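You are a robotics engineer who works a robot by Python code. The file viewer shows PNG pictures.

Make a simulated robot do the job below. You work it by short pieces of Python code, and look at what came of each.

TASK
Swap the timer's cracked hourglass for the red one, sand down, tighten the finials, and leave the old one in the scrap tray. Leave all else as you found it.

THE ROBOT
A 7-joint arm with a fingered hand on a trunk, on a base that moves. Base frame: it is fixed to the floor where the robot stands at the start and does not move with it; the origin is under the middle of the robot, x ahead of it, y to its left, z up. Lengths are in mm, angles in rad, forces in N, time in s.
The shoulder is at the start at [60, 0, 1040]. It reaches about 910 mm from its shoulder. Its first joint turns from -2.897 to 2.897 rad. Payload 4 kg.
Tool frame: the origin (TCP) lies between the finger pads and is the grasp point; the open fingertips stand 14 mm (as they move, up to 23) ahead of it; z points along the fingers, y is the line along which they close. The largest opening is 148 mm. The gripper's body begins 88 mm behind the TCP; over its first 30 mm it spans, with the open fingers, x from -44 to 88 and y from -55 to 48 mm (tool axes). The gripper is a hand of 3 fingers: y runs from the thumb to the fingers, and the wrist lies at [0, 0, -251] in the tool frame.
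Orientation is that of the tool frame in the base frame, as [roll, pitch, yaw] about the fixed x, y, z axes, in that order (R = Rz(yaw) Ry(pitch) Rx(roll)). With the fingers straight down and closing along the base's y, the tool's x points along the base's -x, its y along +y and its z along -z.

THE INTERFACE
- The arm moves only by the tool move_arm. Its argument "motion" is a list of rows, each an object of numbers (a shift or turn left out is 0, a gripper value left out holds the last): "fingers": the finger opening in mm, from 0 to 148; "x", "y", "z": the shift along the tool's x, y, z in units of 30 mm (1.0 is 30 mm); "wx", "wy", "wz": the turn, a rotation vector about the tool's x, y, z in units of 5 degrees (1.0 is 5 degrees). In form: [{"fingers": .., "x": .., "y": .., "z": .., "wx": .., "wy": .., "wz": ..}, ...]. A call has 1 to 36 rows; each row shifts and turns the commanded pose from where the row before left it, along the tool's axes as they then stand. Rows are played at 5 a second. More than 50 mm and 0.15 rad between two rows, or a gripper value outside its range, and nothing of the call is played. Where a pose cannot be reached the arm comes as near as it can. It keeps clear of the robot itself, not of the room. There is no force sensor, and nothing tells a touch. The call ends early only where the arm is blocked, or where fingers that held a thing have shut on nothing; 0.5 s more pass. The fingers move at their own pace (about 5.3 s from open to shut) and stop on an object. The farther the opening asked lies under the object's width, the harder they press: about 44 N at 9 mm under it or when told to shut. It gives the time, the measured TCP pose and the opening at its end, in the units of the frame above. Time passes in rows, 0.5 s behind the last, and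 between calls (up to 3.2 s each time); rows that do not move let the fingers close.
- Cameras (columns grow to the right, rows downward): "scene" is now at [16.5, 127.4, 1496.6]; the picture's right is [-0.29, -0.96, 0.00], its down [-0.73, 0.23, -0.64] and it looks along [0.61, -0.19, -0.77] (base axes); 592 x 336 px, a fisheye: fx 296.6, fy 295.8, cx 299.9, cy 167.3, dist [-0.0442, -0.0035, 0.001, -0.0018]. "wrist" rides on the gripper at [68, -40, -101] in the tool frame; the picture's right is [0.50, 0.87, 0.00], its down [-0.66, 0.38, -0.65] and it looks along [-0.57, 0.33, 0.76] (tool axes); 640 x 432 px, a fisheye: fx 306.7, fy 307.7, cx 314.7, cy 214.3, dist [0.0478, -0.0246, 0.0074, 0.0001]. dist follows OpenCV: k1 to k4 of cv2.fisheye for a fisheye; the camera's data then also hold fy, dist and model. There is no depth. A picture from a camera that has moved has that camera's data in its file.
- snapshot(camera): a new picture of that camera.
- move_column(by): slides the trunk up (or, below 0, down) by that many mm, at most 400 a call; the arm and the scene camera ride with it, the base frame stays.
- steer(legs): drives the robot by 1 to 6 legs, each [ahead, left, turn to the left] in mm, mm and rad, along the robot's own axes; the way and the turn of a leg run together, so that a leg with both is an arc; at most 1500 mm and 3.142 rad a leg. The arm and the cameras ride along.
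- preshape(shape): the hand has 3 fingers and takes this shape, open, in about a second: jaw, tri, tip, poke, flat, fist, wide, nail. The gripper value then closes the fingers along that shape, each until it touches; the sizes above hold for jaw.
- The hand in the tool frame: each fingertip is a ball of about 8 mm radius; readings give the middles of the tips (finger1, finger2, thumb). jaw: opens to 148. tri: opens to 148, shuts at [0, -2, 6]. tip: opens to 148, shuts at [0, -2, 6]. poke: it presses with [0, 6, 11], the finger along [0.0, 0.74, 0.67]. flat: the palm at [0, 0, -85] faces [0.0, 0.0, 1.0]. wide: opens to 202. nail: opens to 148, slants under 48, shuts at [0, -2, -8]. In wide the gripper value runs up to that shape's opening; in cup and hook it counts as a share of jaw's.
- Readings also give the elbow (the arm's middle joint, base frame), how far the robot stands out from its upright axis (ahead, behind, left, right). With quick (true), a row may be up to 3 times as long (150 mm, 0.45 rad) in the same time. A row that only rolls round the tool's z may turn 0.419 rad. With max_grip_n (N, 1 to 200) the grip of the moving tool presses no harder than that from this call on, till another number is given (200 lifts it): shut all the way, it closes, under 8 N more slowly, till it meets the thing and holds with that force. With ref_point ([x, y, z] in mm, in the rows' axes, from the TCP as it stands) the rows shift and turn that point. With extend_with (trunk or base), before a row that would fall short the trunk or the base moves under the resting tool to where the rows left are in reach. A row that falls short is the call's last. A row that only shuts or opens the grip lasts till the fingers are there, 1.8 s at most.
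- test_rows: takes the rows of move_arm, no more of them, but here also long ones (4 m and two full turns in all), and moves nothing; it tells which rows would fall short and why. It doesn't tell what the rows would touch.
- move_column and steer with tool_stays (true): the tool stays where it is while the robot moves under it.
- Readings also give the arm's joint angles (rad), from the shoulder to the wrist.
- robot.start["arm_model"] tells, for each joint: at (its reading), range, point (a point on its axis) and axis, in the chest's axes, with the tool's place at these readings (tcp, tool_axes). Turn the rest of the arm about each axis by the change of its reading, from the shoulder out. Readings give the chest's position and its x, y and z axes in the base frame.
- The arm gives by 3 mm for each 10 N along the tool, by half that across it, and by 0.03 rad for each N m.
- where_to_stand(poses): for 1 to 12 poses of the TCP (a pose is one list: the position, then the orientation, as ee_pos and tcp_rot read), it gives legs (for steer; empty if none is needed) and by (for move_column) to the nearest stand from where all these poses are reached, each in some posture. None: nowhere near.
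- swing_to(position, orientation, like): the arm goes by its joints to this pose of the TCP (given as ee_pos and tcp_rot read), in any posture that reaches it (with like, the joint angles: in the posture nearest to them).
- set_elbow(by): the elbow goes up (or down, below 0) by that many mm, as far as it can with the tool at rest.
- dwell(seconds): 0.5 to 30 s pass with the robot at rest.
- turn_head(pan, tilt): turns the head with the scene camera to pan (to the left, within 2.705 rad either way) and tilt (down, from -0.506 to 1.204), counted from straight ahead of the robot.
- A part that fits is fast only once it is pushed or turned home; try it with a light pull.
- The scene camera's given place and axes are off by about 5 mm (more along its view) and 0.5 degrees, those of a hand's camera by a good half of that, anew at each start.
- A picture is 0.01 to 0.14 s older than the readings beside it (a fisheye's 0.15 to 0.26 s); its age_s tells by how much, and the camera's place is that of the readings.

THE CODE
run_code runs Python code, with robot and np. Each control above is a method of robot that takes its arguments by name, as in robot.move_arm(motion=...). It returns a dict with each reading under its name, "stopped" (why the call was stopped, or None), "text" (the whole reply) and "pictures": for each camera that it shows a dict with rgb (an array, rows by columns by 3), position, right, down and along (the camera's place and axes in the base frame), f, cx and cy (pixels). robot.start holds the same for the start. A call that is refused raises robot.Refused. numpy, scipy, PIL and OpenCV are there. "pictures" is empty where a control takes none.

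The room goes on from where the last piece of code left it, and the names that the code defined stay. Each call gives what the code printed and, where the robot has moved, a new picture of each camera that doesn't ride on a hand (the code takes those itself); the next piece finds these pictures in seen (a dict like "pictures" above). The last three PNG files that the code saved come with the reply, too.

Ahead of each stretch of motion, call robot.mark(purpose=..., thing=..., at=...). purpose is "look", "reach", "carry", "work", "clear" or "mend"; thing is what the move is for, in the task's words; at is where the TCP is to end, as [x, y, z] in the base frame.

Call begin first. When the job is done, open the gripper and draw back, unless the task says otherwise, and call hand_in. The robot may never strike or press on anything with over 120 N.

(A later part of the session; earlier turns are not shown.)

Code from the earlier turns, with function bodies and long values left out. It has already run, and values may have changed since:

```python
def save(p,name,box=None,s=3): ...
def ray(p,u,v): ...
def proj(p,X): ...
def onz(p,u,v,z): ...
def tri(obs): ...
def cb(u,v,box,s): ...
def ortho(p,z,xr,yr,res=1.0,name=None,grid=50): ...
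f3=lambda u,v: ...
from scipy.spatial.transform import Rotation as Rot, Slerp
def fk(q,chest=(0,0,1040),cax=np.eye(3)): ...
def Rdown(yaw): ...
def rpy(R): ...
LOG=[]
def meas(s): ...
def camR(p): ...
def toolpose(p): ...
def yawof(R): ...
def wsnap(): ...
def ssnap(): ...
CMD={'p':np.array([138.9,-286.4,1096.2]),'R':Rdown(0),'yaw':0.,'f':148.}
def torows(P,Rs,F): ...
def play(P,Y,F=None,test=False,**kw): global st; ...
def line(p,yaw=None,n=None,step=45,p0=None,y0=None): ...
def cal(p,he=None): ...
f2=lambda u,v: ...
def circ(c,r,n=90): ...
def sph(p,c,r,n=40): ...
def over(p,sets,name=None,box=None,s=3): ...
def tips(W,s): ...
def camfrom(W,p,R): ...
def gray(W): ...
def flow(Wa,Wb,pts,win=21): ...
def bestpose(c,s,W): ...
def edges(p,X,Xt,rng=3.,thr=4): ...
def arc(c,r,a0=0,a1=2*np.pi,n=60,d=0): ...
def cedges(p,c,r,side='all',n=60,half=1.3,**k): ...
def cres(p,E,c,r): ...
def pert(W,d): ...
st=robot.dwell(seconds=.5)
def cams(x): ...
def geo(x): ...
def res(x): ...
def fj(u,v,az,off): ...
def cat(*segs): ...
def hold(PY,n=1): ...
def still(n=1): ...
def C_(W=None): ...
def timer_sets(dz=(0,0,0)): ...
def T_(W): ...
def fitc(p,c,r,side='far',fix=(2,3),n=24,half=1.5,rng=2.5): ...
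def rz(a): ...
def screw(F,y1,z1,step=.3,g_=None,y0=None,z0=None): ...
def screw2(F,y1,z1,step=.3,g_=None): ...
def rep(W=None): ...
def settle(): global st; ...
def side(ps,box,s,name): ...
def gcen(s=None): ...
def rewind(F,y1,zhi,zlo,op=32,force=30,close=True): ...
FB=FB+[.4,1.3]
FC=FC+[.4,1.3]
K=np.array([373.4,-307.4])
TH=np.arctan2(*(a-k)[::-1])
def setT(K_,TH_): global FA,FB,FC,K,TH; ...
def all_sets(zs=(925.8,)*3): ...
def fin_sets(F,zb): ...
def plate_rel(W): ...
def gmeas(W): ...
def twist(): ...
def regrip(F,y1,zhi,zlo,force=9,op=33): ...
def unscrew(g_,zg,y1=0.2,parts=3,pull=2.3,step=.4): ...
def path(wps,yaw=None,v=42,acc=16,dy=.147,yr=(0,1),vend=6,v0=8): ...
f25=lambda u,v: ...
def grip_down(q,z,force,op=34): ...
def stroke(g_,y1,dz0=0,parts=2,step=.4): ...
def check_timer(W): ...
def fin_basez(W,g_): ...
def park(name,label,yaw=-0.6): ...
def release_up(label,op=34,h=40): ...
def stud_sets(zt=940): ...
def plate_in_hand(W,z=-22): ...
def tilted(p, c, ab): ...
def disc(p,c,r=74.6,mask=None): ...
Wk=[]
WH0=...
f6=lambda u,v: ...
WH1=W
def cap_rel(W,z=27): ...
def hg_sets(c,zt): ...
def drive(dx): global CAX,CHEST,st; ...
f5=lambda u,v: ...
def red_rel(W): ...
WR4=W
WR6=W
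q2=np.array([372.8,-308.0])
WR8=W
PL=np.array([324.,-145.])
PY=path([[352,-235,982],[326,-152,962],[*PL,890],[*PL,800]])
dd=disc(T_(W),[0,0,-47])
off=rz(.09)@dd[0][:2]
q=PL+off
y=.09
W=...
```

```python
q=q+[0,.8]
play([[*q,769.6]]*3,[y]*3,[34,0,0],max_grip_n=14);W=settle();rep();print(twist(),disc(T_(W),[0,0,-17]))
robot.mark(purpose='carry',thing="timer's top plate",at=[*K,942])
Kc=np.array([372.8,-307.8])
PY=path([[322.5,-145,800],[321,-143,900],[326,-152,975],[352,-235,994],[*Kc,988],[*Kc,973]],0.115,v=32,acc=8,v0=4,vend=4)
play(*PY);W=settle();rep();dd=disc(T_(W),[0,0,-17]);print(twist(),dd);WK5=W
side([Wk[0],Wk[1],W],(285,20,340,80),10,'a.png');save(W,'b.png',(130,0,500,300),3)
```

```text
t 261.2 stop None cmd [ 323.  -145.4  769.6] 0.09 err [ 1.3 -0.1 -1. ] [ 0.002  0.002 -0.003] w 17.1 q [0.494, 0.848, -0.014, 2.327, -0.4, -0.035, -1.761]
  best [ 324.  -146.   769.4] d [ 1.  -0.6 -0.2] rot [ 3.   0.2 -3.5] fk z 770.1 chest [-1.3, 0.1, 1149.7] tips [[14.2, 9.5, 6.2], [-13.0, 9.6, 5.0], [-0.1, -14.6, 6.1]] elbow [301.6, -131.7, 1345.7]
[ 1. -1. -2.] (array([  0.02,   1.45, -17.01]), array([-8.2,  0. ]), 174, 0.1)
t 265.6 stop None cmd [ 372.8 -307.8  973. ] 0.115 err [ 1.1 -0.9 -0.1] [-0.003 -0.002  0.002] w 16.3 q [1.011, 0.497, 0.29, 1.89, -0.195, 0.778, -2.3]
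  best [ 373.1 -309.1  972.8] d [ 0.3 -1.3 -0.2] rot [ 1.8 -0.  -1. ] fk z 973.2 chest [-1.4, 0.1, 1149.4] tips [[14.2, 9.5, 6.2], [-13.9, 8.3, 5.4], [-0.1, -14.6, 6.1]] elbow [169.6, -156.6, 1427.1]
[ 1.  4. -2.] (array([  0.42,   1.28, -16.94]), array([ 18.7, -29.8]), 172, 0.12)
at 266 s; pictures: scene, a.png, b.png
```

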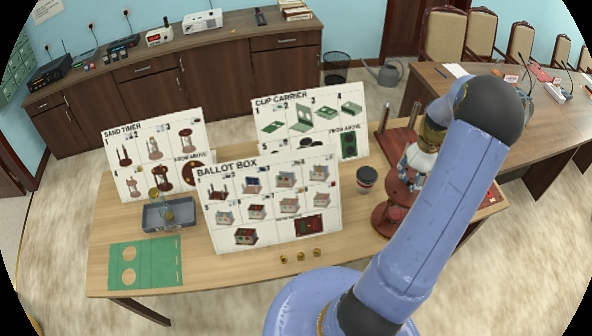

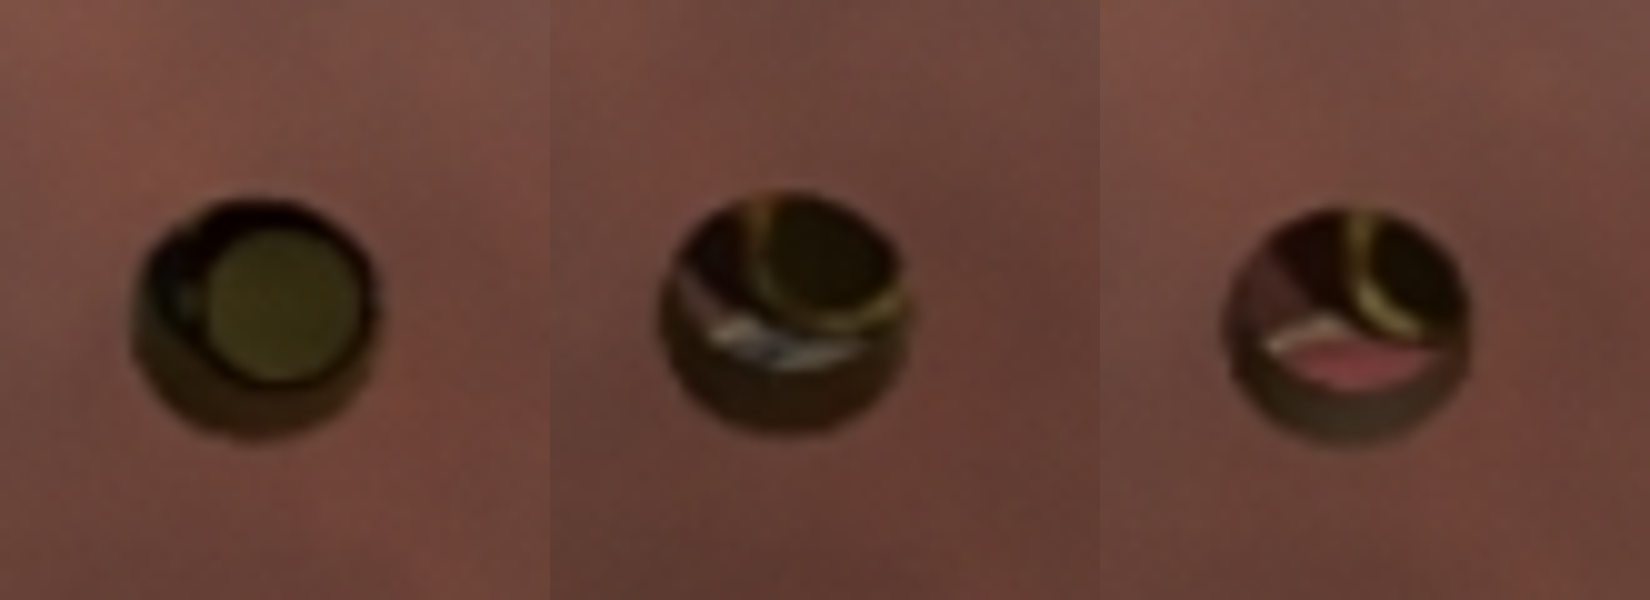

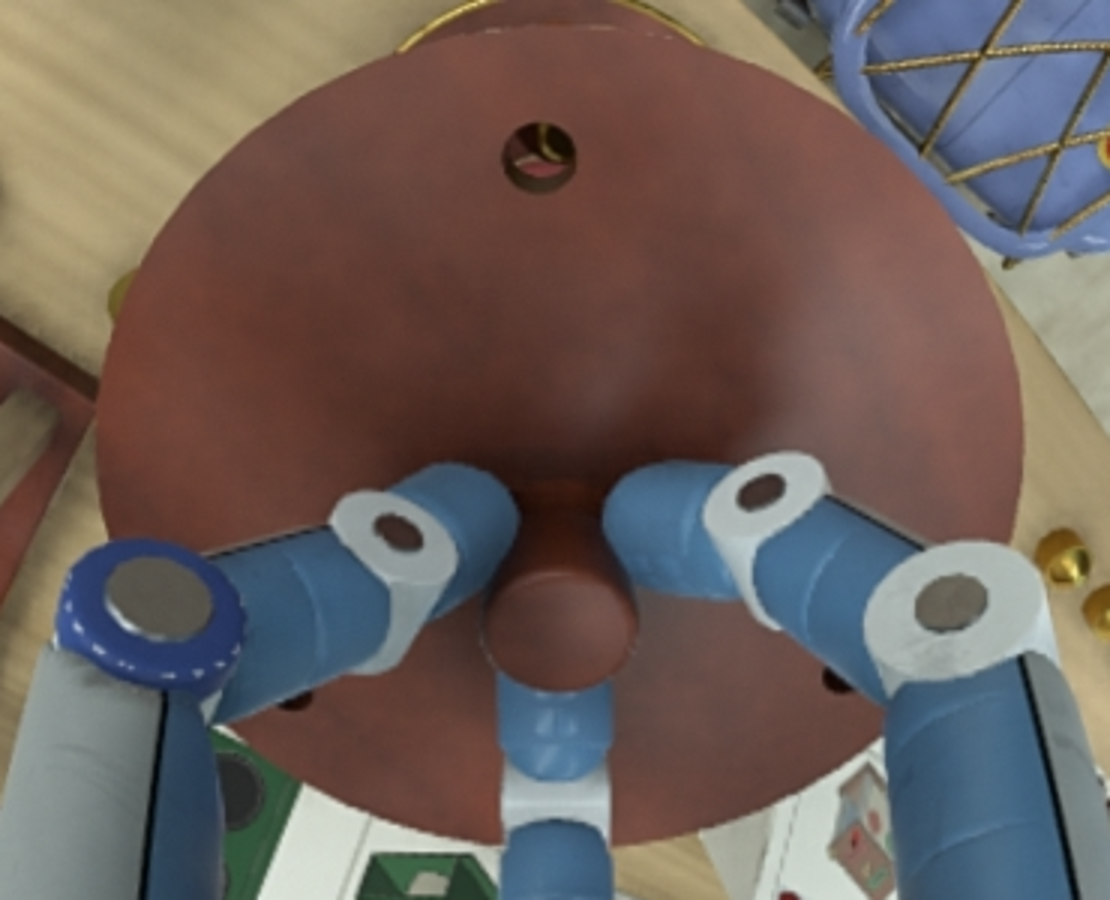

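```python
def tri_fit(pts):
    pts=np.array(pts)[:,:2];k=pts.mean(0);z=((pts-k)@[1,1j]*np.exp(-1j*np.arange(3)*2*np.pi/3)).mean();return k.round(2),round(np.degrees(np.angle(z)),2),round(abs(z),2)
Wopen=[l[2] for l in LOG if abs(l[0]['p'][2]-942.5)<.01 and l[1]['width']>30][-1]
for W_,pp in [(WH0,[cb(*a,(210,0),4.2) for a in [(810,835),(443,168),(89,840)]]),(WR8,[cb(a[0]-882,a[1],(210,0),4.2) for a in [(1686,847),(1319,185),(971,851)]]),
  (Wopen,[cb(*a,(130,0),4) for a in [(1128,950),(729,229),(353,958)]]),(WR4,[cb(*a,(190,0),6) for a in [(1122,544),(551,152),(526,795)]]),(WH1,[cb(*a,(130,0),3) for a in [(919,982),(537,342),(182,987)]])]:
    print(tri_fit([onz(C_(W_),*a,937) for a in pp]))
def hole_fit(W,dd):
    p=tilted(T_(W),dd[0],dd[1]/1000);a=onz(p,309.5,52,0);v=fitc(p,a,4.7,'all',fix=(2,),n=40,rng=3);print('  hole',v,np.hypot(*v[0][:2]));return np.arctan2(v[0][1],v[0][0])%(2*np.pi)
phi=hole_fit(W,dd);print(np.degrees(phi))
d1=disc(T_(Wk[0]),[0,0,-16]);print('ref on studs: hole world angle',np.degrees(hole_fit(Wk[0],d1)+yawof(bestpose(*[l for l in LOG if l[2] is Wk[0]][0])[1])))
Cw=C_();sb=onz(Cw,*cb(1440-1100,252,(285,20),10),937);print('stud B',sb,'ref',onz(C_(Wk[1]),*cb(838-550,240,(285,20),10),937),onz(C_(Wk[0]),*cb(283,303,(285,20),10),937))
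over(Cw,[circ(sb,3.3,24),circ(sb-[0,0,.8],4.1,24)],'a.png',(285,20,340,80),16)
```

```text
(array([ 372.43, -308.15]), np.float64(95.89), np.float64(57.23))
(array([ 373.33, -308.26]), np.float64(95.76), np.float64(56.89))
(array([ 372.67, -307.93]), np.float64(96.06), np.float64(56.86))
(array([ 373.43, -308.31]), np.float64(95.36), np.float64(57.75))
(array([ 372.09, -308.  ]), np.float64(95.87), np.float64(56.72))
  hole (array([-48.611, -31.339,   0.   ,   4.663]), 40, 0.05) 57.8376050401315
212.8094319439821
  hole (array([-49.297, -30.141,   0.   ,   4.622]), 40, 0.1) 57.78184732925314
ref on studs: hole world angle 216.79523760451875
stud B [ 326.355 -341.52   937.   ] ref [ 326.285 -341.355  937.   ] [ 326.198 -341.198  937.   ]
at 266 s; pictures: a.png
```

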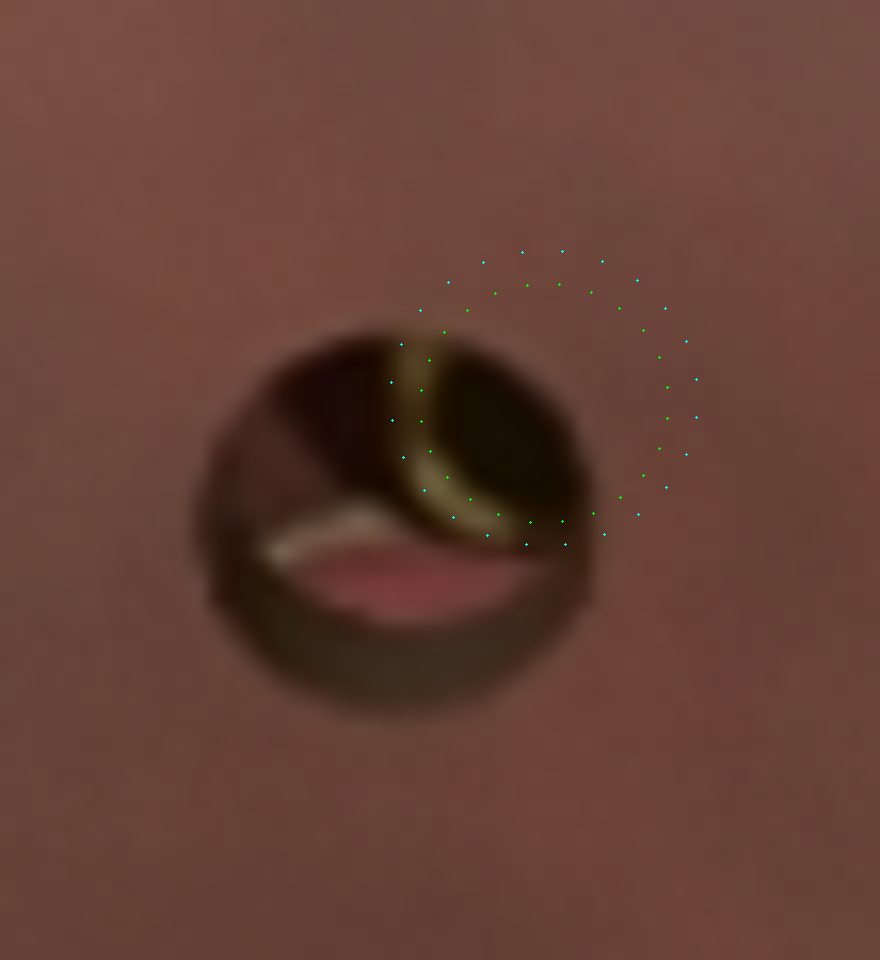

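```python
setT([373.0,-307.75],np.radians(95.95))
def playR(P,Rs,F=None,**kw):
    global st
    P=[np.array(p,float) for p in P]
    if F is None or np.isscalar(F): F=[F]*len(P)
    st=robot.move_arm(motion=torows(P,Rs,F),**kw)
    yw=yawof(Rs[-1]);yw+=2*np.pi*np.round((CMD['yaw']-yw)/(2*np.pi))
    CMD.update(p=P[-1],R=Rs[-1],yaw=yw);print('t',st['clock'],st['stopped'],'cmd',CMD['p'].round(1),'w',st['width'],st['joint angles'])
    W=settle();return W
D0=Rdown(0);BIAS=np.array([-5.5,.5])
def plate_world(W):
    dd=disc(T_(W),[0,0,-17]);phi=hole_fit(W,dd)
    Rp=Rot.from_rotvec([*(dd[1]-BIAS)/1000,0]).as_matrix()@Rot.from_euler('z',phi-TH-2*np.pi/3).as_matrix()
    p,R=bestpose(*LOG[-1]);Rh=R@D0;c=p+Rh@dd[0];Rw=Rh@Rp
    print('  in hand',dd,'world centre',c.round(2),'rot',(1000*Rot.from_matrix(Rw).as_rotvec()).round(1));return c,Rw
c,Rw=plate_world(W);p,R=bestpose(*LOG[-1])
pn=np.r_[K,951.2]+Rw.T@(p-c);pc=CMD['p']+(pn-p);Rn=Rw.T@CMD['R']
Rm=Rot.from_matrix([CMD['R'],Rn]).mean([.3,.7]).as_matrix()
W=playR([CMD['p']+(pc-CMD['p'])*[.7,.7,.3],pc],[Rm,Rn]);rep();c,Rw=plate_world(W);WK6=W
def hole_view(c,Rw,name='a.png'):
    h=c+Rw@np.r_[FB-K,0]
    over(C_(),[circ([*FB,937],3.3,24),circ([*FB,936.2],4.1,24),circ(h,4.65,30),circ(h-Rw[:,2]*12,4.65,30)],name,(285,20,340,80),16)
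hole_view(c,Rw)
```

```text
hole (array([-48.611, -31.339,   0.   ,   4.663]), 40, 0.05) 57.8376050401315
  in hand (array([  0.42,   1.28, -16.94]), array([ 18.7, -29.8]), 172, 0.12) world centre [ 373.4  -307.75  955.86] rot [ 28.5 -28.2  59.2]
t 266.8 None cmd [ 372.8 -307.3  968.4] w 16.3 [0.956, 0.504, 0.251, 1.89, -0.227, 0.775, -2.197]
  best [ 373.8 -307.6  969. ] d [ 0.9 -0.3  0.7] rot [ 1.6 -1.7  0. ] fk z 969.1 chest [-0.5, 0.0, 1149.1] tips [[14.2, 9.5, 6.2], [-13.9, 8.3, 5.4], [-0.1, -14.6, 6.1]] elbow [178.3, -153.5, 1425.8]
  hole (array([-48.581, -31.318,   0.   ,   4.647]), 40, 0.07) 57.800432776929185
  in hand (array([  0.4 ,   1.3 , -16.96]), array([ 19. , -31.5]), 170, 0.12) world centre [ 373.62 -306.72  952.04] rot [ 0.2 -3.3  1.1]
at 267 s; pictures: scene, a.png
```

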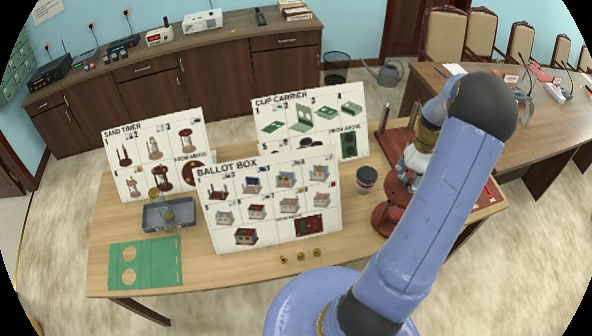

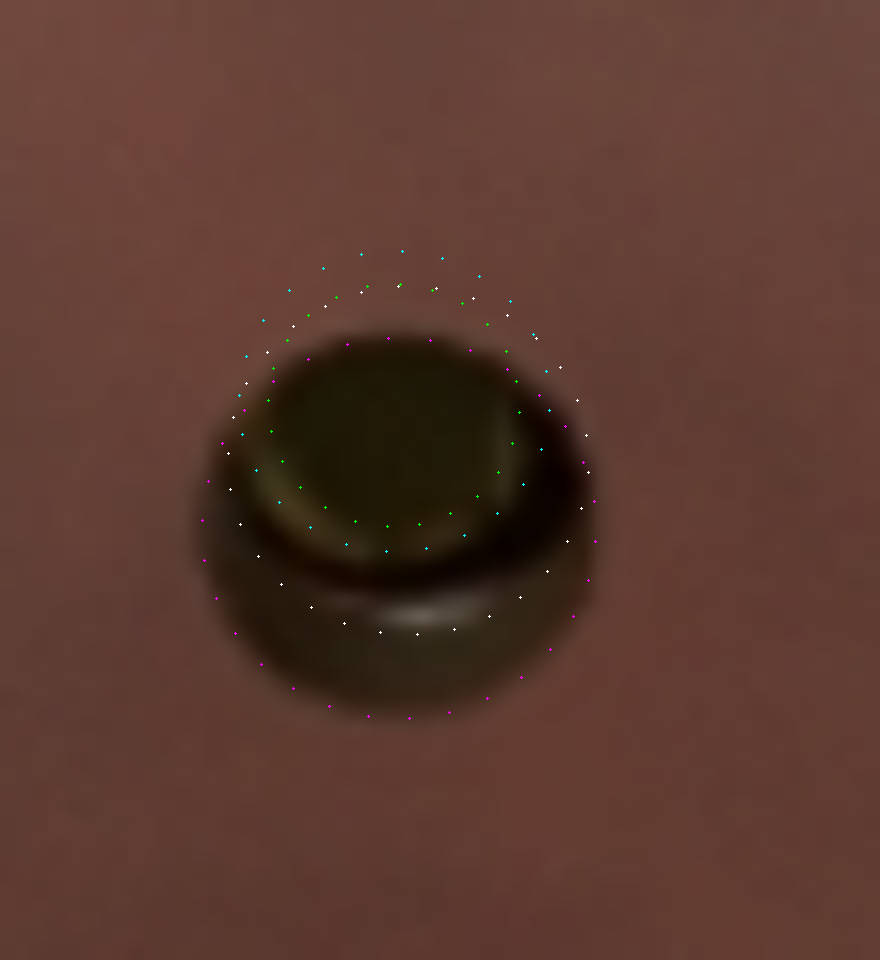

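```python
pc=CMD['p']+[-.4,-.9,0];Rn=CMD['R']
W=playR([pc-[0,0,a] for a in (.8,2,3.5,5,7)],[Rn]*5);d=rep();c,Rw=plate_world(W);hole_view(c,Rw)
```

```text
t 268.6 None cmd [ 372.4 -308.2  961.4] w 16.2 [0.956, 0.52, 0.248, 1.89, -0.232, 0.759, -2.196]
  best [ 373.7 -308.8  961.4] d [ 1.3 -0.6 -0. ] rot [ 2.  -2.   0.2] fk z 962.0 chest [-0.4, 0.1, 1149.1] tips [[14.8, 8.3, 6.0], [-13.9, 8.3, 5.4], [-0.1, -14.6, 6.1]] elbow [181.7, -157.0, 1424.4]
  hole (array([-48.437, -31.567,   0.   ,   4.632]), 40, 0.1) 57.81494534696992
  in hand (array([  0.36,   1.22, -16.95]), array([ 21.5, -32.2]), 168, 0.14) world centre [ 373.51 -307.99  944.4 ] rot [ 3.2 -4.1  6.2]
at 269 s; pictures: scene, a.png
```

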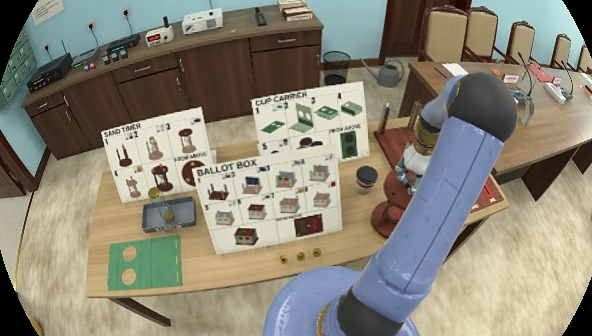

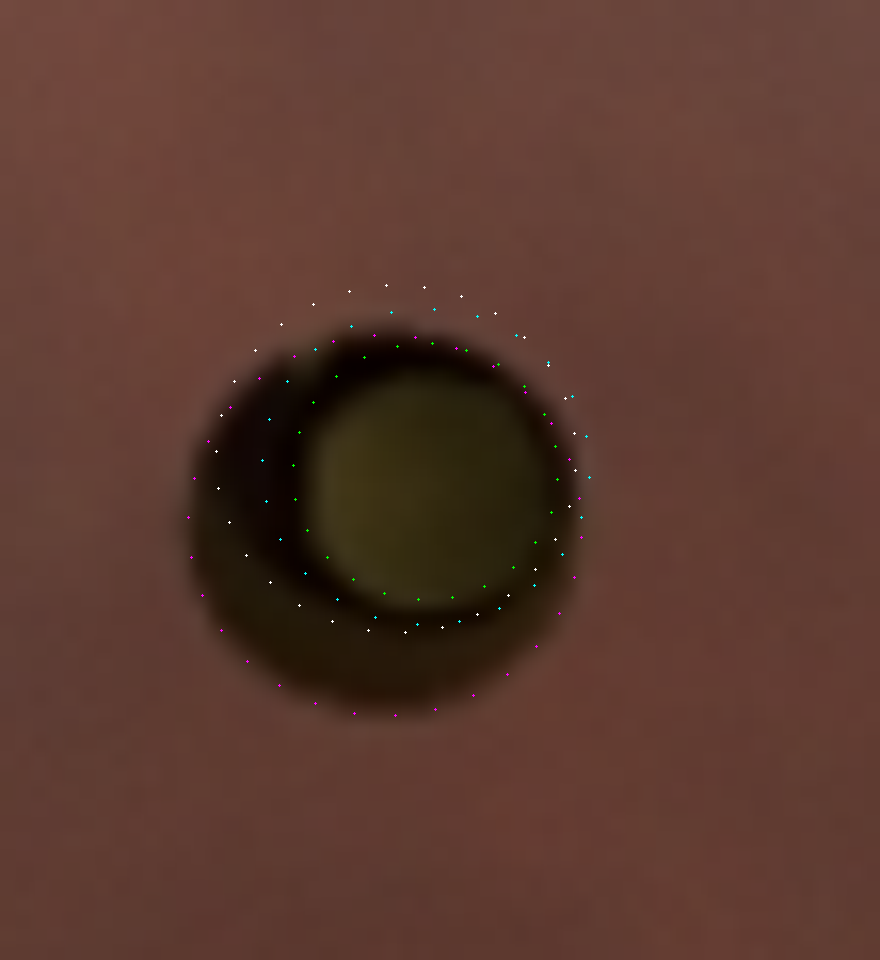

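```python
pc=CMD['p']+[-.1,.2,0];Rn=Rot.from_rotvec([-.002,.003,-.009]).as_matrix()@CMD['R']
W=playR([pc-[0,0,a] for a in (2,4,6,8,10,12)],[Rn]*6);d=rep();c,Rw=plate_world(W)
if d[2]<1.3 and np.linalg.norm(Rot.from_matrix(Rw).as_rotvec()[:2])<.018:
    robot.mark(purpose='work',thing="timer's top plate (press home)",at=[*K,942.5])
    pc=CMD['p']
    W=playR([pc-[0,0,a] for a in (2,4,5.5,7,8.5,9.8)],[Rn]*6);d=rep();c,Rw=plate_world(W)
over(C_(),[circ([*K,925.8],74.6)]+stud_sets(937),'a.png',(130,0,500,300),4)
```

```text
t 270.7 None cmd [ 372.3 -308.   949.4] w 16.2 [0.949, 0.541, 0.239, 1.901, -0.239, 0.73, -2.182]
  best [ 372.8 -308.7  949.7] d [ 0.5 -0.7  0.3] rot [ 4.7 -4.9 -0.1] fk z 950.4 chest [-0.4, 0.1, 1149.1] tips [[14.8, 8.3, 6.0], [-13.9, 8.3, 5.4], [0.0, -16.0, 5.7]] elbow [185.0, -160.0, 1418.9]
  hole (array([-48.386, -31.746,   0.   ,   4.577]), 37, 0.14) 57.871112443312754
  in hand (array([  0.4 ,   1.2 , -16.94]), array([ 24.9, -36.4]), 164, 0.13) world centre [ 372.65 -307.86  932.74] rot [ 7.4 -8.  -0.1]
t 272.7 None cmd [ 372.3 -308.   939.6] w 16.3 [0.944, 0.56, 0.234, 1.901, -0.248, 0.71, -2.173]
  best [ 373.9 -309.1  942.2] d [ 1.5 -1.   2.7] rot [ 3.9 -3.9  1. ] fk z 942.0 chest [-0.5, -0.4, 1149.4] tips [[14.8, 8.3, 6.0], [-13.9, 8.3, 5.4], [0.4, -14.4, 6.4]] elbow [185.7, -163.0, 1414.0]
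  hole (array([-48.779, -31.735,   0.   ,   4.284]), 23, 0.24) 58.193871225477004
  in hand (array([  0.25,   1.16, -16.37]), array([ 17.2, -28.4]), 169, 0.14) world centre [ 373.58 -308.3   925.85] rot [-1.4  0.6 -2.8]
at 273 s; pictures: scene, a.png
```

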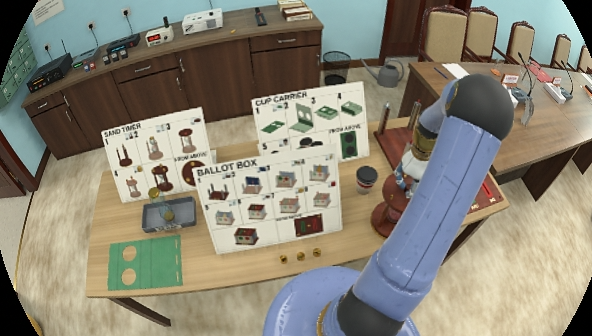

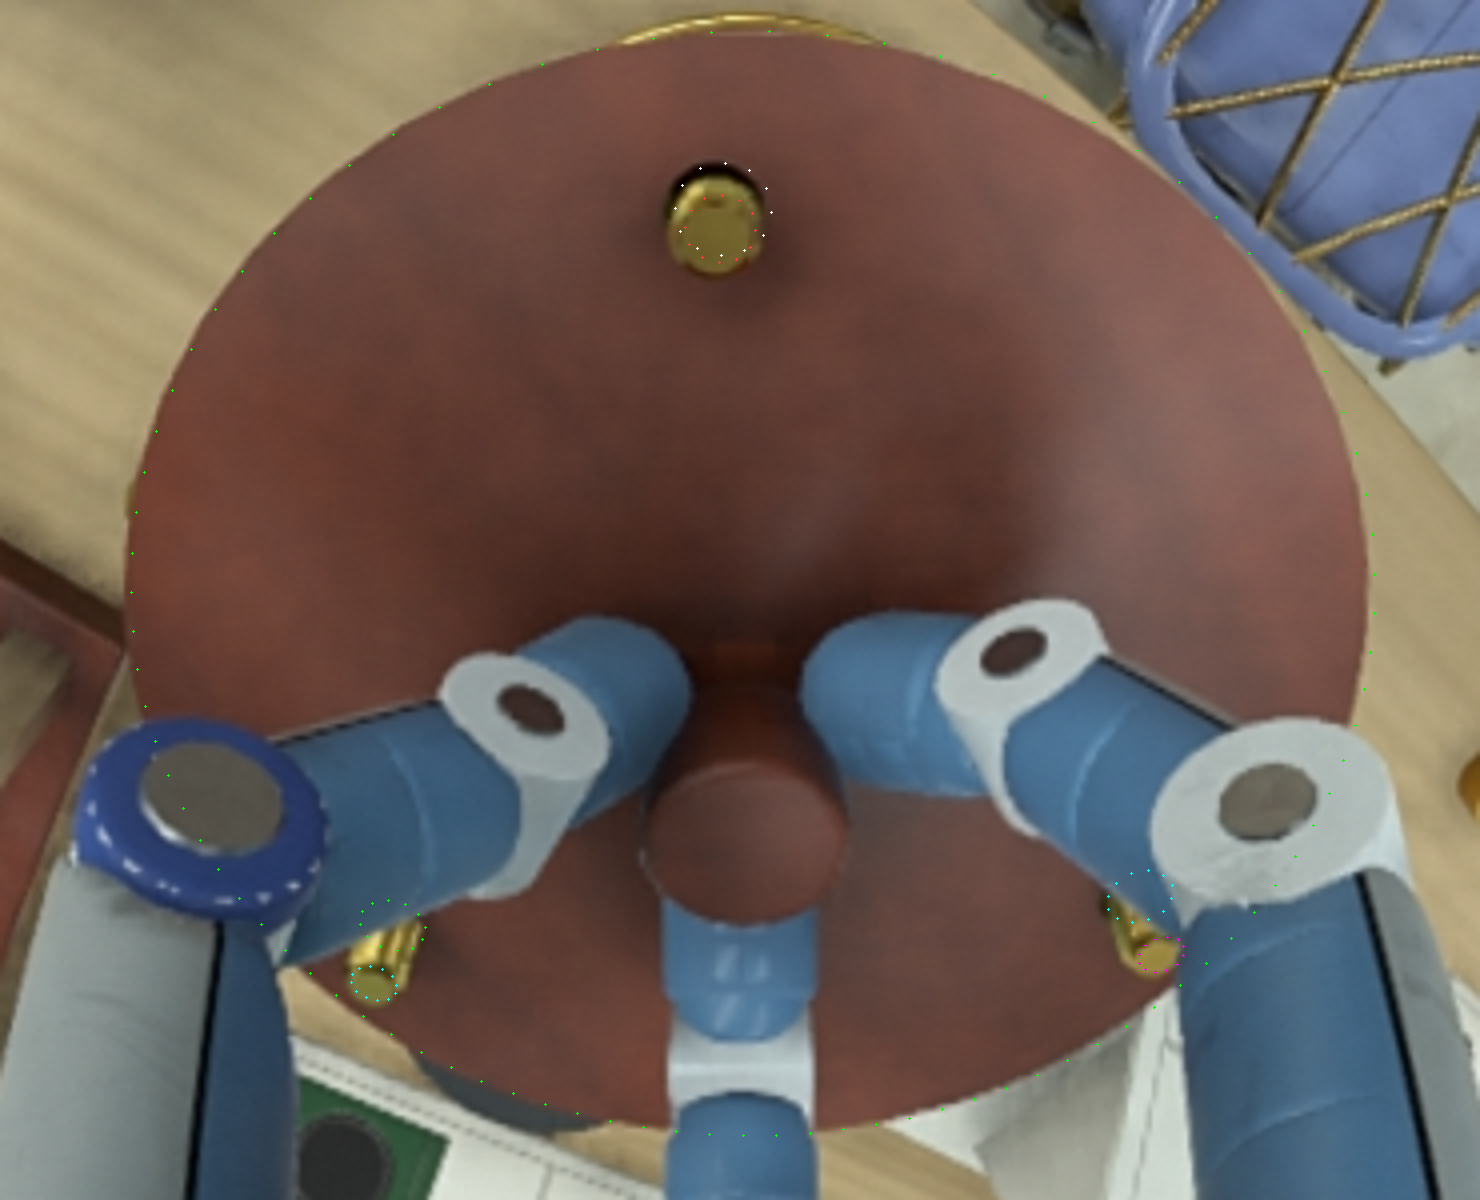

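```python
robot.mark(purpose='clear',thing="timer's top plate",at=[*K,975])
pc=CMD['p'];Rn=CMD['R']
st=robot.move_arm(motion=torows([pc+[.5,0,2.6]]*2,[Rn]*2,[33,33]));CMD['p']=pc+[.5,0,2.6]
PK={'A':np.array([355.6,85.0]),'B':np.array([350.2,29.6]),'C':np.array([346.9,-23.3])}
robot.mark(purpose='reach',thing='third finial',at=[*PK['C'],756])
PY=path([[*K,972],[360,-240,984],[348,-140,955],[347,-50,870],[*PK['C'],792]],-0.6,yr=(.2,1),v0=6)
play(*PY,34);W=settle();rep()
def fin_fit(p,q,zr):
    a=fitc(p,[*q,zr],12.3,'far',n=36,half=1.7,rng=5);b=fitc(p,[*a[0][:2],zr-15],12.3,'near',n=20,half=1.1,rng=3);print('  rim',a,'base',b);return a[0][:2]*.65+b[0][:2]*.35
fq=fin_fit(C_(W),PK['C'],756)
over(C_(),fin_sets(fq,741),'a.png',(200,60,560,300),4);save(ssnap(),'b.png',(260,130,470,290),6)
```

```text
t 277.2 stop None cmd [346.9 -23.3 792. ] -0.6 err [ 1.1 -0.5  0.1] [-0.001  0.001 -0.001] w 34.7 q [0.077, 0.764, -0.005, 2.396, -0.164, -0.017, -0.887]
  best [347.8 -23.9 792.8] d [ 0.9 -0.6  0.8] rot [-0.5  1.1 -0. ] fk z 793.2 chest [-0.2, -0.6, 1149.4] tips [[22.0, 13.2, 5.6], [-22.0, 12.5, 6.0], [0.6, -25.1, 5.4]] elbow [316.9, -22.8, 1368.5]
  rim (array([347.57 , -23.249, 756.   ,  12.3  ]), 36, 0.14) base (array([347.059, -23.261, 741.   ,  12.3  ]), 20, 0.19)
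at 278 s; pictures: scene, a.png, b.png
```

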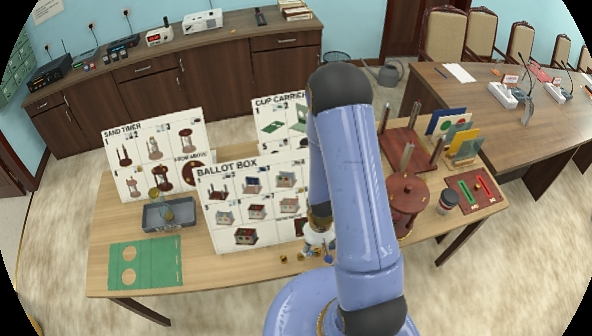

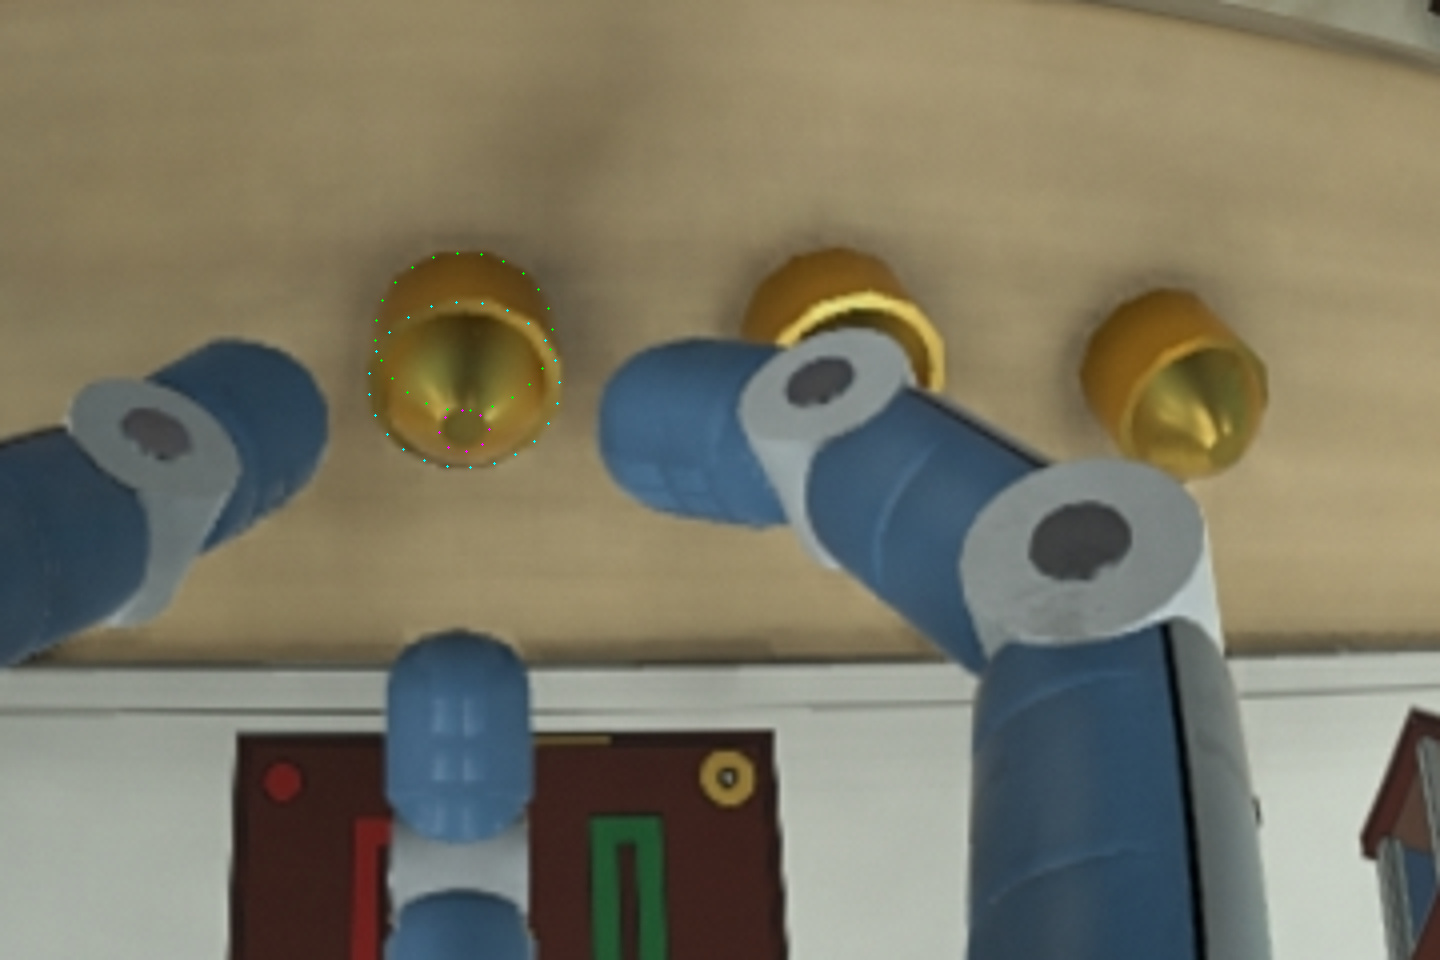

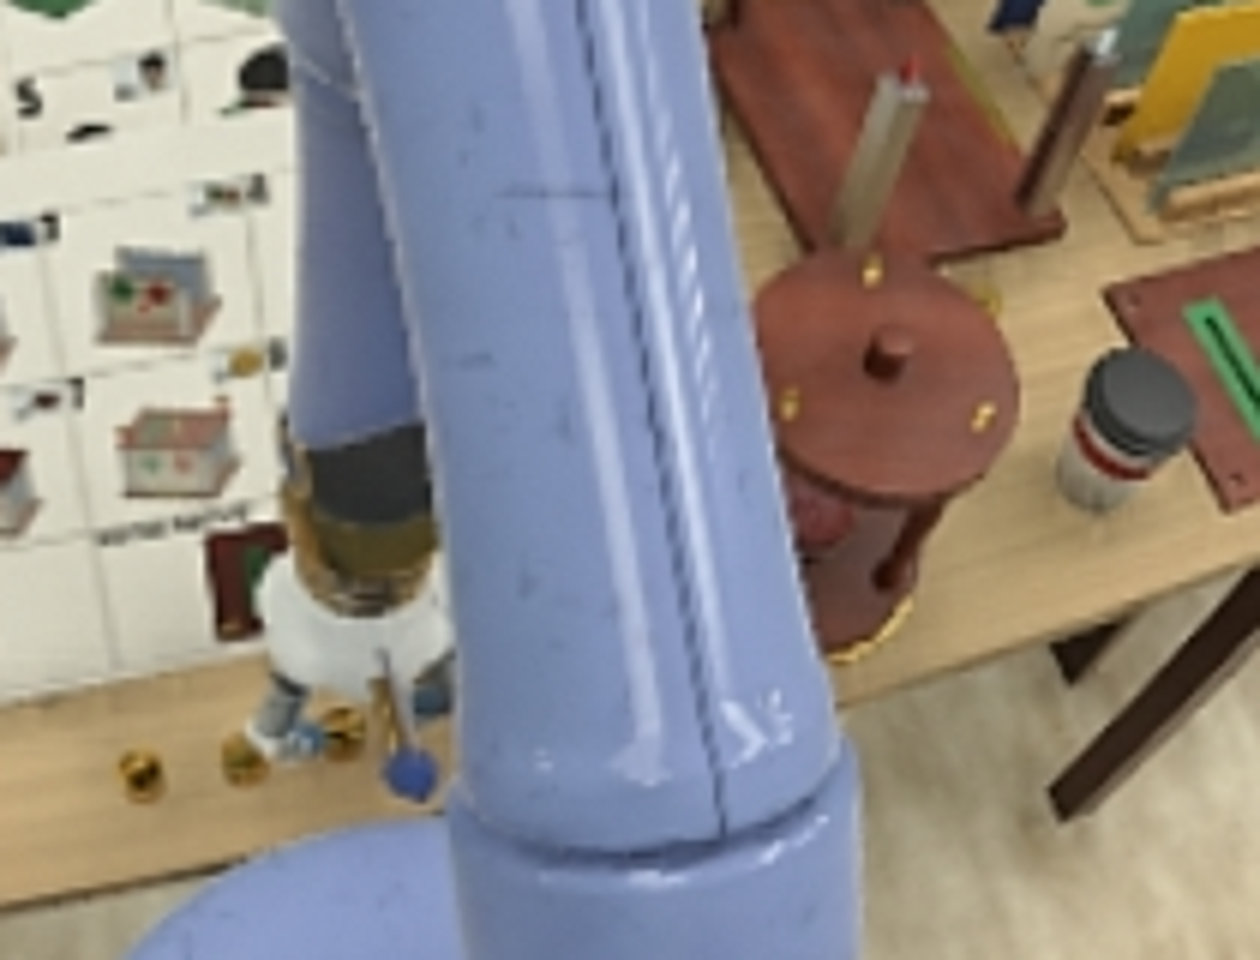

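```python
def pick_fin(fq):
    p,R=bestpose(*LOG[-1]);q=CMD['p'][:2]+fq-p[:2]
    grip_down(q,755.6,9);W=LOG[-1][2];z=bestpose(*LOG[-1])[0][2];zr=756-z
    gh=fin_fit(T_(W),[0,0],zr);print('  in hand',gh,zr,twist());return gh,zr,W
def carry_fin(F,yaw,label,gh,zr):
    robot.mark(purpose='carry',thing=label,at=[*F,947]);p=CMD['p'];q=F-rz(yaw)@gh
    PY=path([[p[0],p[1],790],[347,(p[1]-170)/2+20,915],[348,-170,984],[(q[0]*2+348)/3,(q[1]*2-170)/3,994],[*q,981]],yaw,yr=(.1,1),v0=6,vend=5)
    play(*PY);W=settle();rep();g2=fin_fit(T_(W),gh,zr);print('  in hand',g2,twist());check_timer(W);return g2,W
gh,zr,Wp=pick_fin(fq)
if 17<st['width']<25 and abs(twist()).max()<12:
    g2,W=carry_fin(FC,0.6,'third finial',gh,zr)
    side([Wp,W],(255,110,375,250),7,'a.png')
    over(C_(),[circ([*K,925.8],74.6)]+stud_sets(937),'b.png',(240,0,560,250),5)
```

```text
t 280.0 stop None cmd [346.5 -22.7 755.6] -0.6 err [ 1.1 -0.3 -0.4] [0.    0.001 0.001] w 21.5 q [0.059, 0.895, -0.021, 2.347, -0.164, -0.099, -0.88]
  best [347.7 -23.  755.8] d [ 1.1 -0.4  0.2] rot [-0.2  1.8  0.5] fk z 756.2 chest [-0.1, -0.6, 1149.4] tips [[16.5, 9.2, 4.6], [-15.6, 8.7, 6.0], [0.2, -17.9, 5.5]] elbow [341.3, -19.2, 1334.2]
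  g [-0.11 -0.74] img [-0.05 -0.71] tips [-0.58  0.32] w 21.5
  rim (array([-1.513,  0.222,  0.184, 12.3  ]), 32, 0.45) base (array([ -1.429,   0.4  , -14.816,  12.3  ]), 15, 0.23)
  in hand [-1.484  0.285] 0.1844773041815415 [-1.  3. -1.]
t 284.1 stop None cmd [ 427.1 -330.7  981. ] 0.6 err [ 0.1 -2.7  1. ] [-0.002  0.002 -0.004] w 21.5 q [1.038, 0.639, 0.421, 1.646, -0.311, 0.923, -2.669]
  best [ 427.3 -332.   982.4] d [ 0.2 -1.4  1.4] rot [-1.7  0.7 -4.4] fk z 982.6 chest [-0.2, -0.7, 1149.8] tips [[16.5, 9.2, 4.6], [-15.6, 8.7, 6.0], [0.2, -17.9, 5.5]] elbow [186.9, -189.6, 1399.5]
  rim (array([-1.019,  0.619,  0.184, 12.3  ]), 29, 0.25) base (array([ -1.366,   0.538, -14.816,  12.3  ]), 14, 0.23)
  in hand [-1.141  0.591] [-1.  3. -1.]
  plate (array([ 373.409, -308.447,  925.497,   74.6  ]), 87, 0.16)
at 285 s; pictures: scene, a.png, b.png
```

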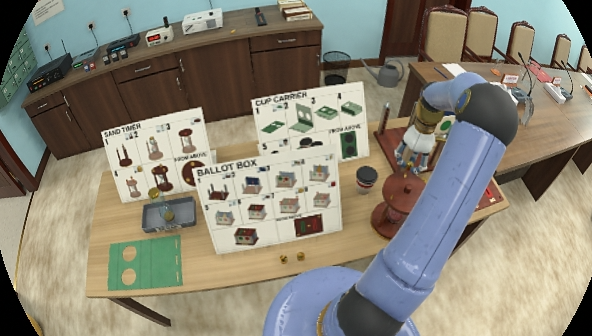

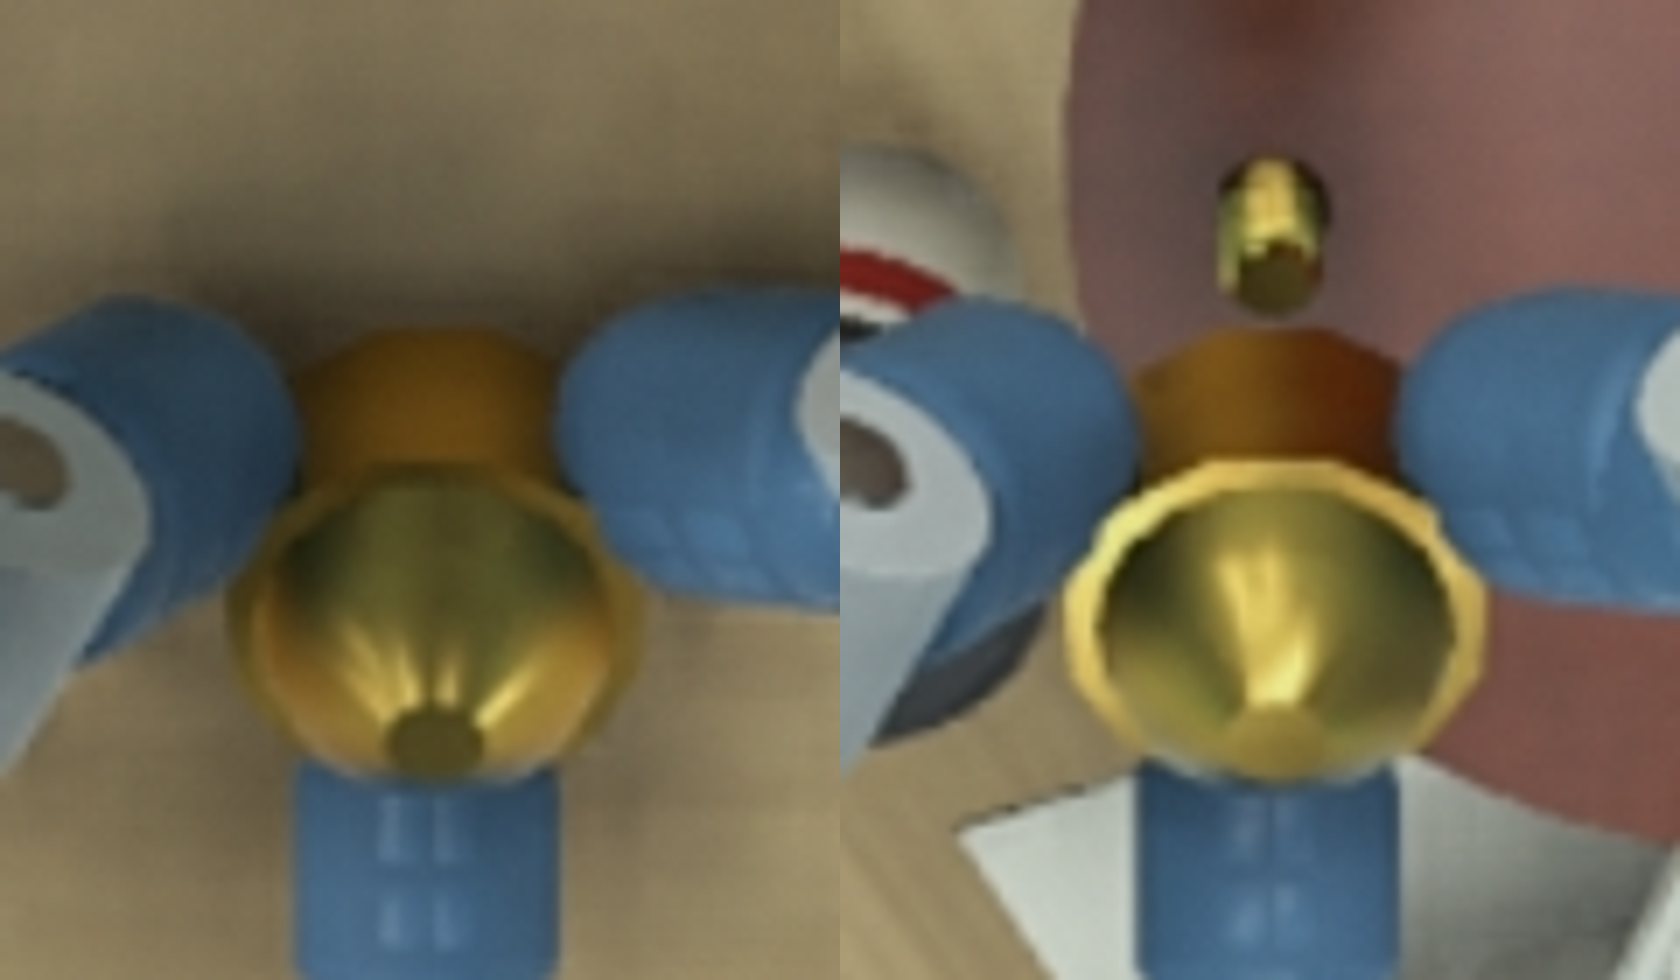

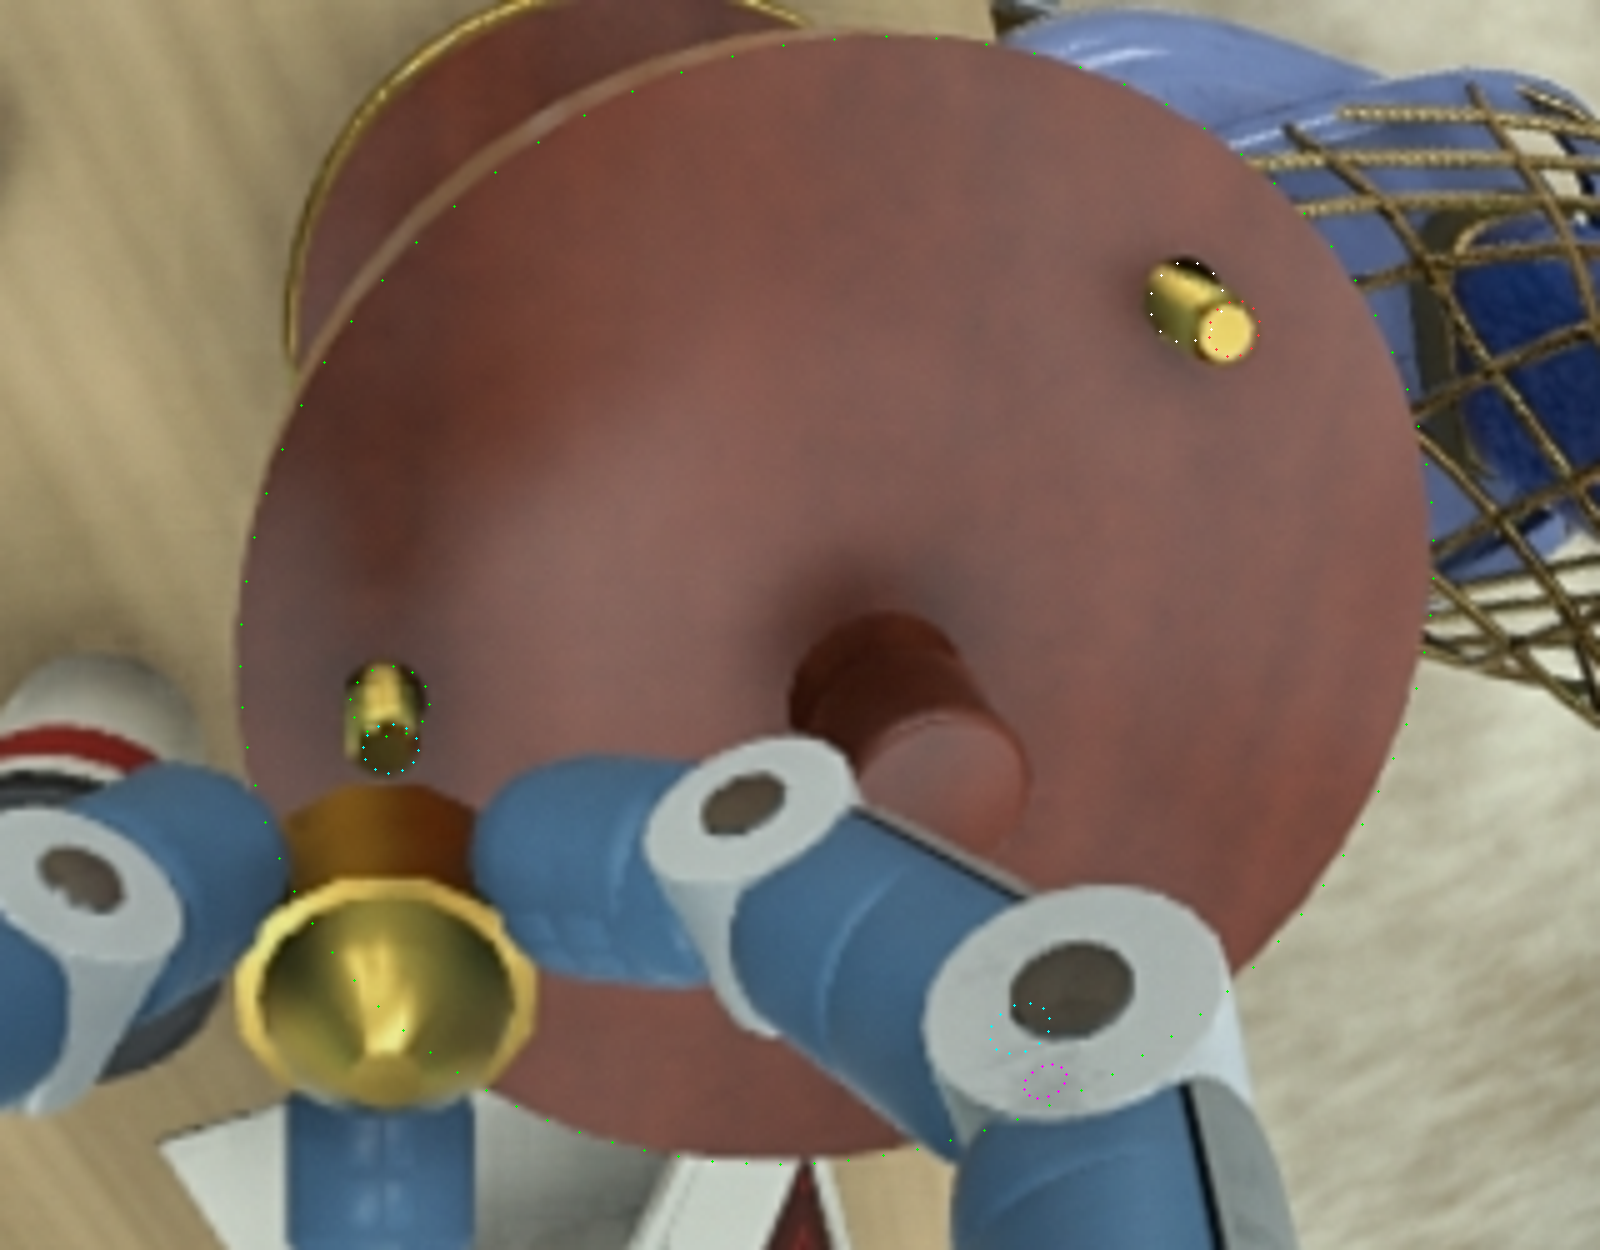

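```python
def plate_xy(W): return fitc(C_(W),[*K,925.8],74.6,'far',n=140,fix=(3,),half=2.0,rng=5)[0][:3]
def set_on(stud_uv,g_,zr):
    W=LOG[-1][2];Cw=C_(W);k0=plate_xy(W);s=onz(Cw,*stud_uv,k0[2]+11.2)[:2];y=CMD['yaw']
    p,R=bestpose(*LOG[-1]);e=s-(p[:2]+rz(y)@g_);print('  stud',s,'offset',e)
    dz=p[2]-CMD['p'][2];q=CMD['p'][:2]+e;zt=939.8+15-zr-dz*.6
    play([[*q,z] for z in (973,963,zt+2,zt)],[y]*4);W=settle();rep()
    k1=plate_xy(W);s1=s+(k1-k0)[:2];p,R=bestpose(*LOG[-1]);e=s1-(p[:2]+rz(y)@g_);print('  offset',e,'base over plate',p[2]+zr-15-k1[2])
    if np.linalg.norm(e)>2.2: return None
    q=q+e*.85;z=CMD['p'][2]
    play([[*q,z-a] for a in (1.2,2.6,4,5.5,7,8.5)],[y]*6);W=settle();d=rep();k2=plate_xy(W);p,R=bestpose(*LOG[-1])
    print('  base over plate',p[2]+zr-15-k2[2],k2,fin_fit(T_(W),g_,zr),twist());return W
g=np.array([-1.0,.4]);Wq=W
W=set_on(cb(1275-840,278,(255,110),7),g,zr)
side([Wq,LOG[-1][2]],(255,110,375,250),7,'a.png')
```

```text
stud [ 426.212 -331.362] offset [-0.062  0.888]
t 285.6 stop None cmd [ 427.  -329.8  953.8] 0.6 err [ 1.2 -0.9  0.1] [-0.002  0.001 -0.007] w 21.5 q [1.023, 0.682, 0.401, 1.669, -0.335, 0.859, -2.646]
  best [ 427.1 -331.3  954.1] d [ 0.  -1.5  0.3] rot [-2.4  1.2 -6.4] fk z 954.1 chest [-0.2, -0.7, 1149.8] tips [[16.5, 9.2, 4.6], [-15.6, 8.7, 6.0], [0.2, -17.9, 5.5]] elbow [193.8, -197.1, 1389.1]
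  offset [-0.306 -0.887] base over plate 13.478657330043347
t 287.6 stop None cmd [ 426.8 -330.5  945.3] 0.6 err [ 1.8 -1.5  0.9] [-0.004  0.001 -0.005] w 21.6 q [1.021, 0.695, 0.396, 1.672, -0.342, 0.84, -2.642]
  best [ 427.5 -332.5  946.7] d [ 0.8 -2.   1.4] rot [-3.9 -0.4 -6.4] fk z 946.7 chest [-0.4, -0.6, 1149.8] tips [[16.5, 9.2, 4.6], [-15.6, 8.7, 6.0], [0.2, -17.9, 5.5]] elbow [195.7, -199.6, 1386.8]
  rim (array([-0.827,  0.767,  0.184, 12.3  ]), 29, 0.2) base (array([ -1.234,   0.463, -14.816,  12.3  ]), 14, 0.14)
  base over plate 6.251659048206193 [ 373.62  -309.567  925.627] [-0.969  0.66 ] [-1.  3. -1.]
at 288 s; pictures: scene, a.png
```

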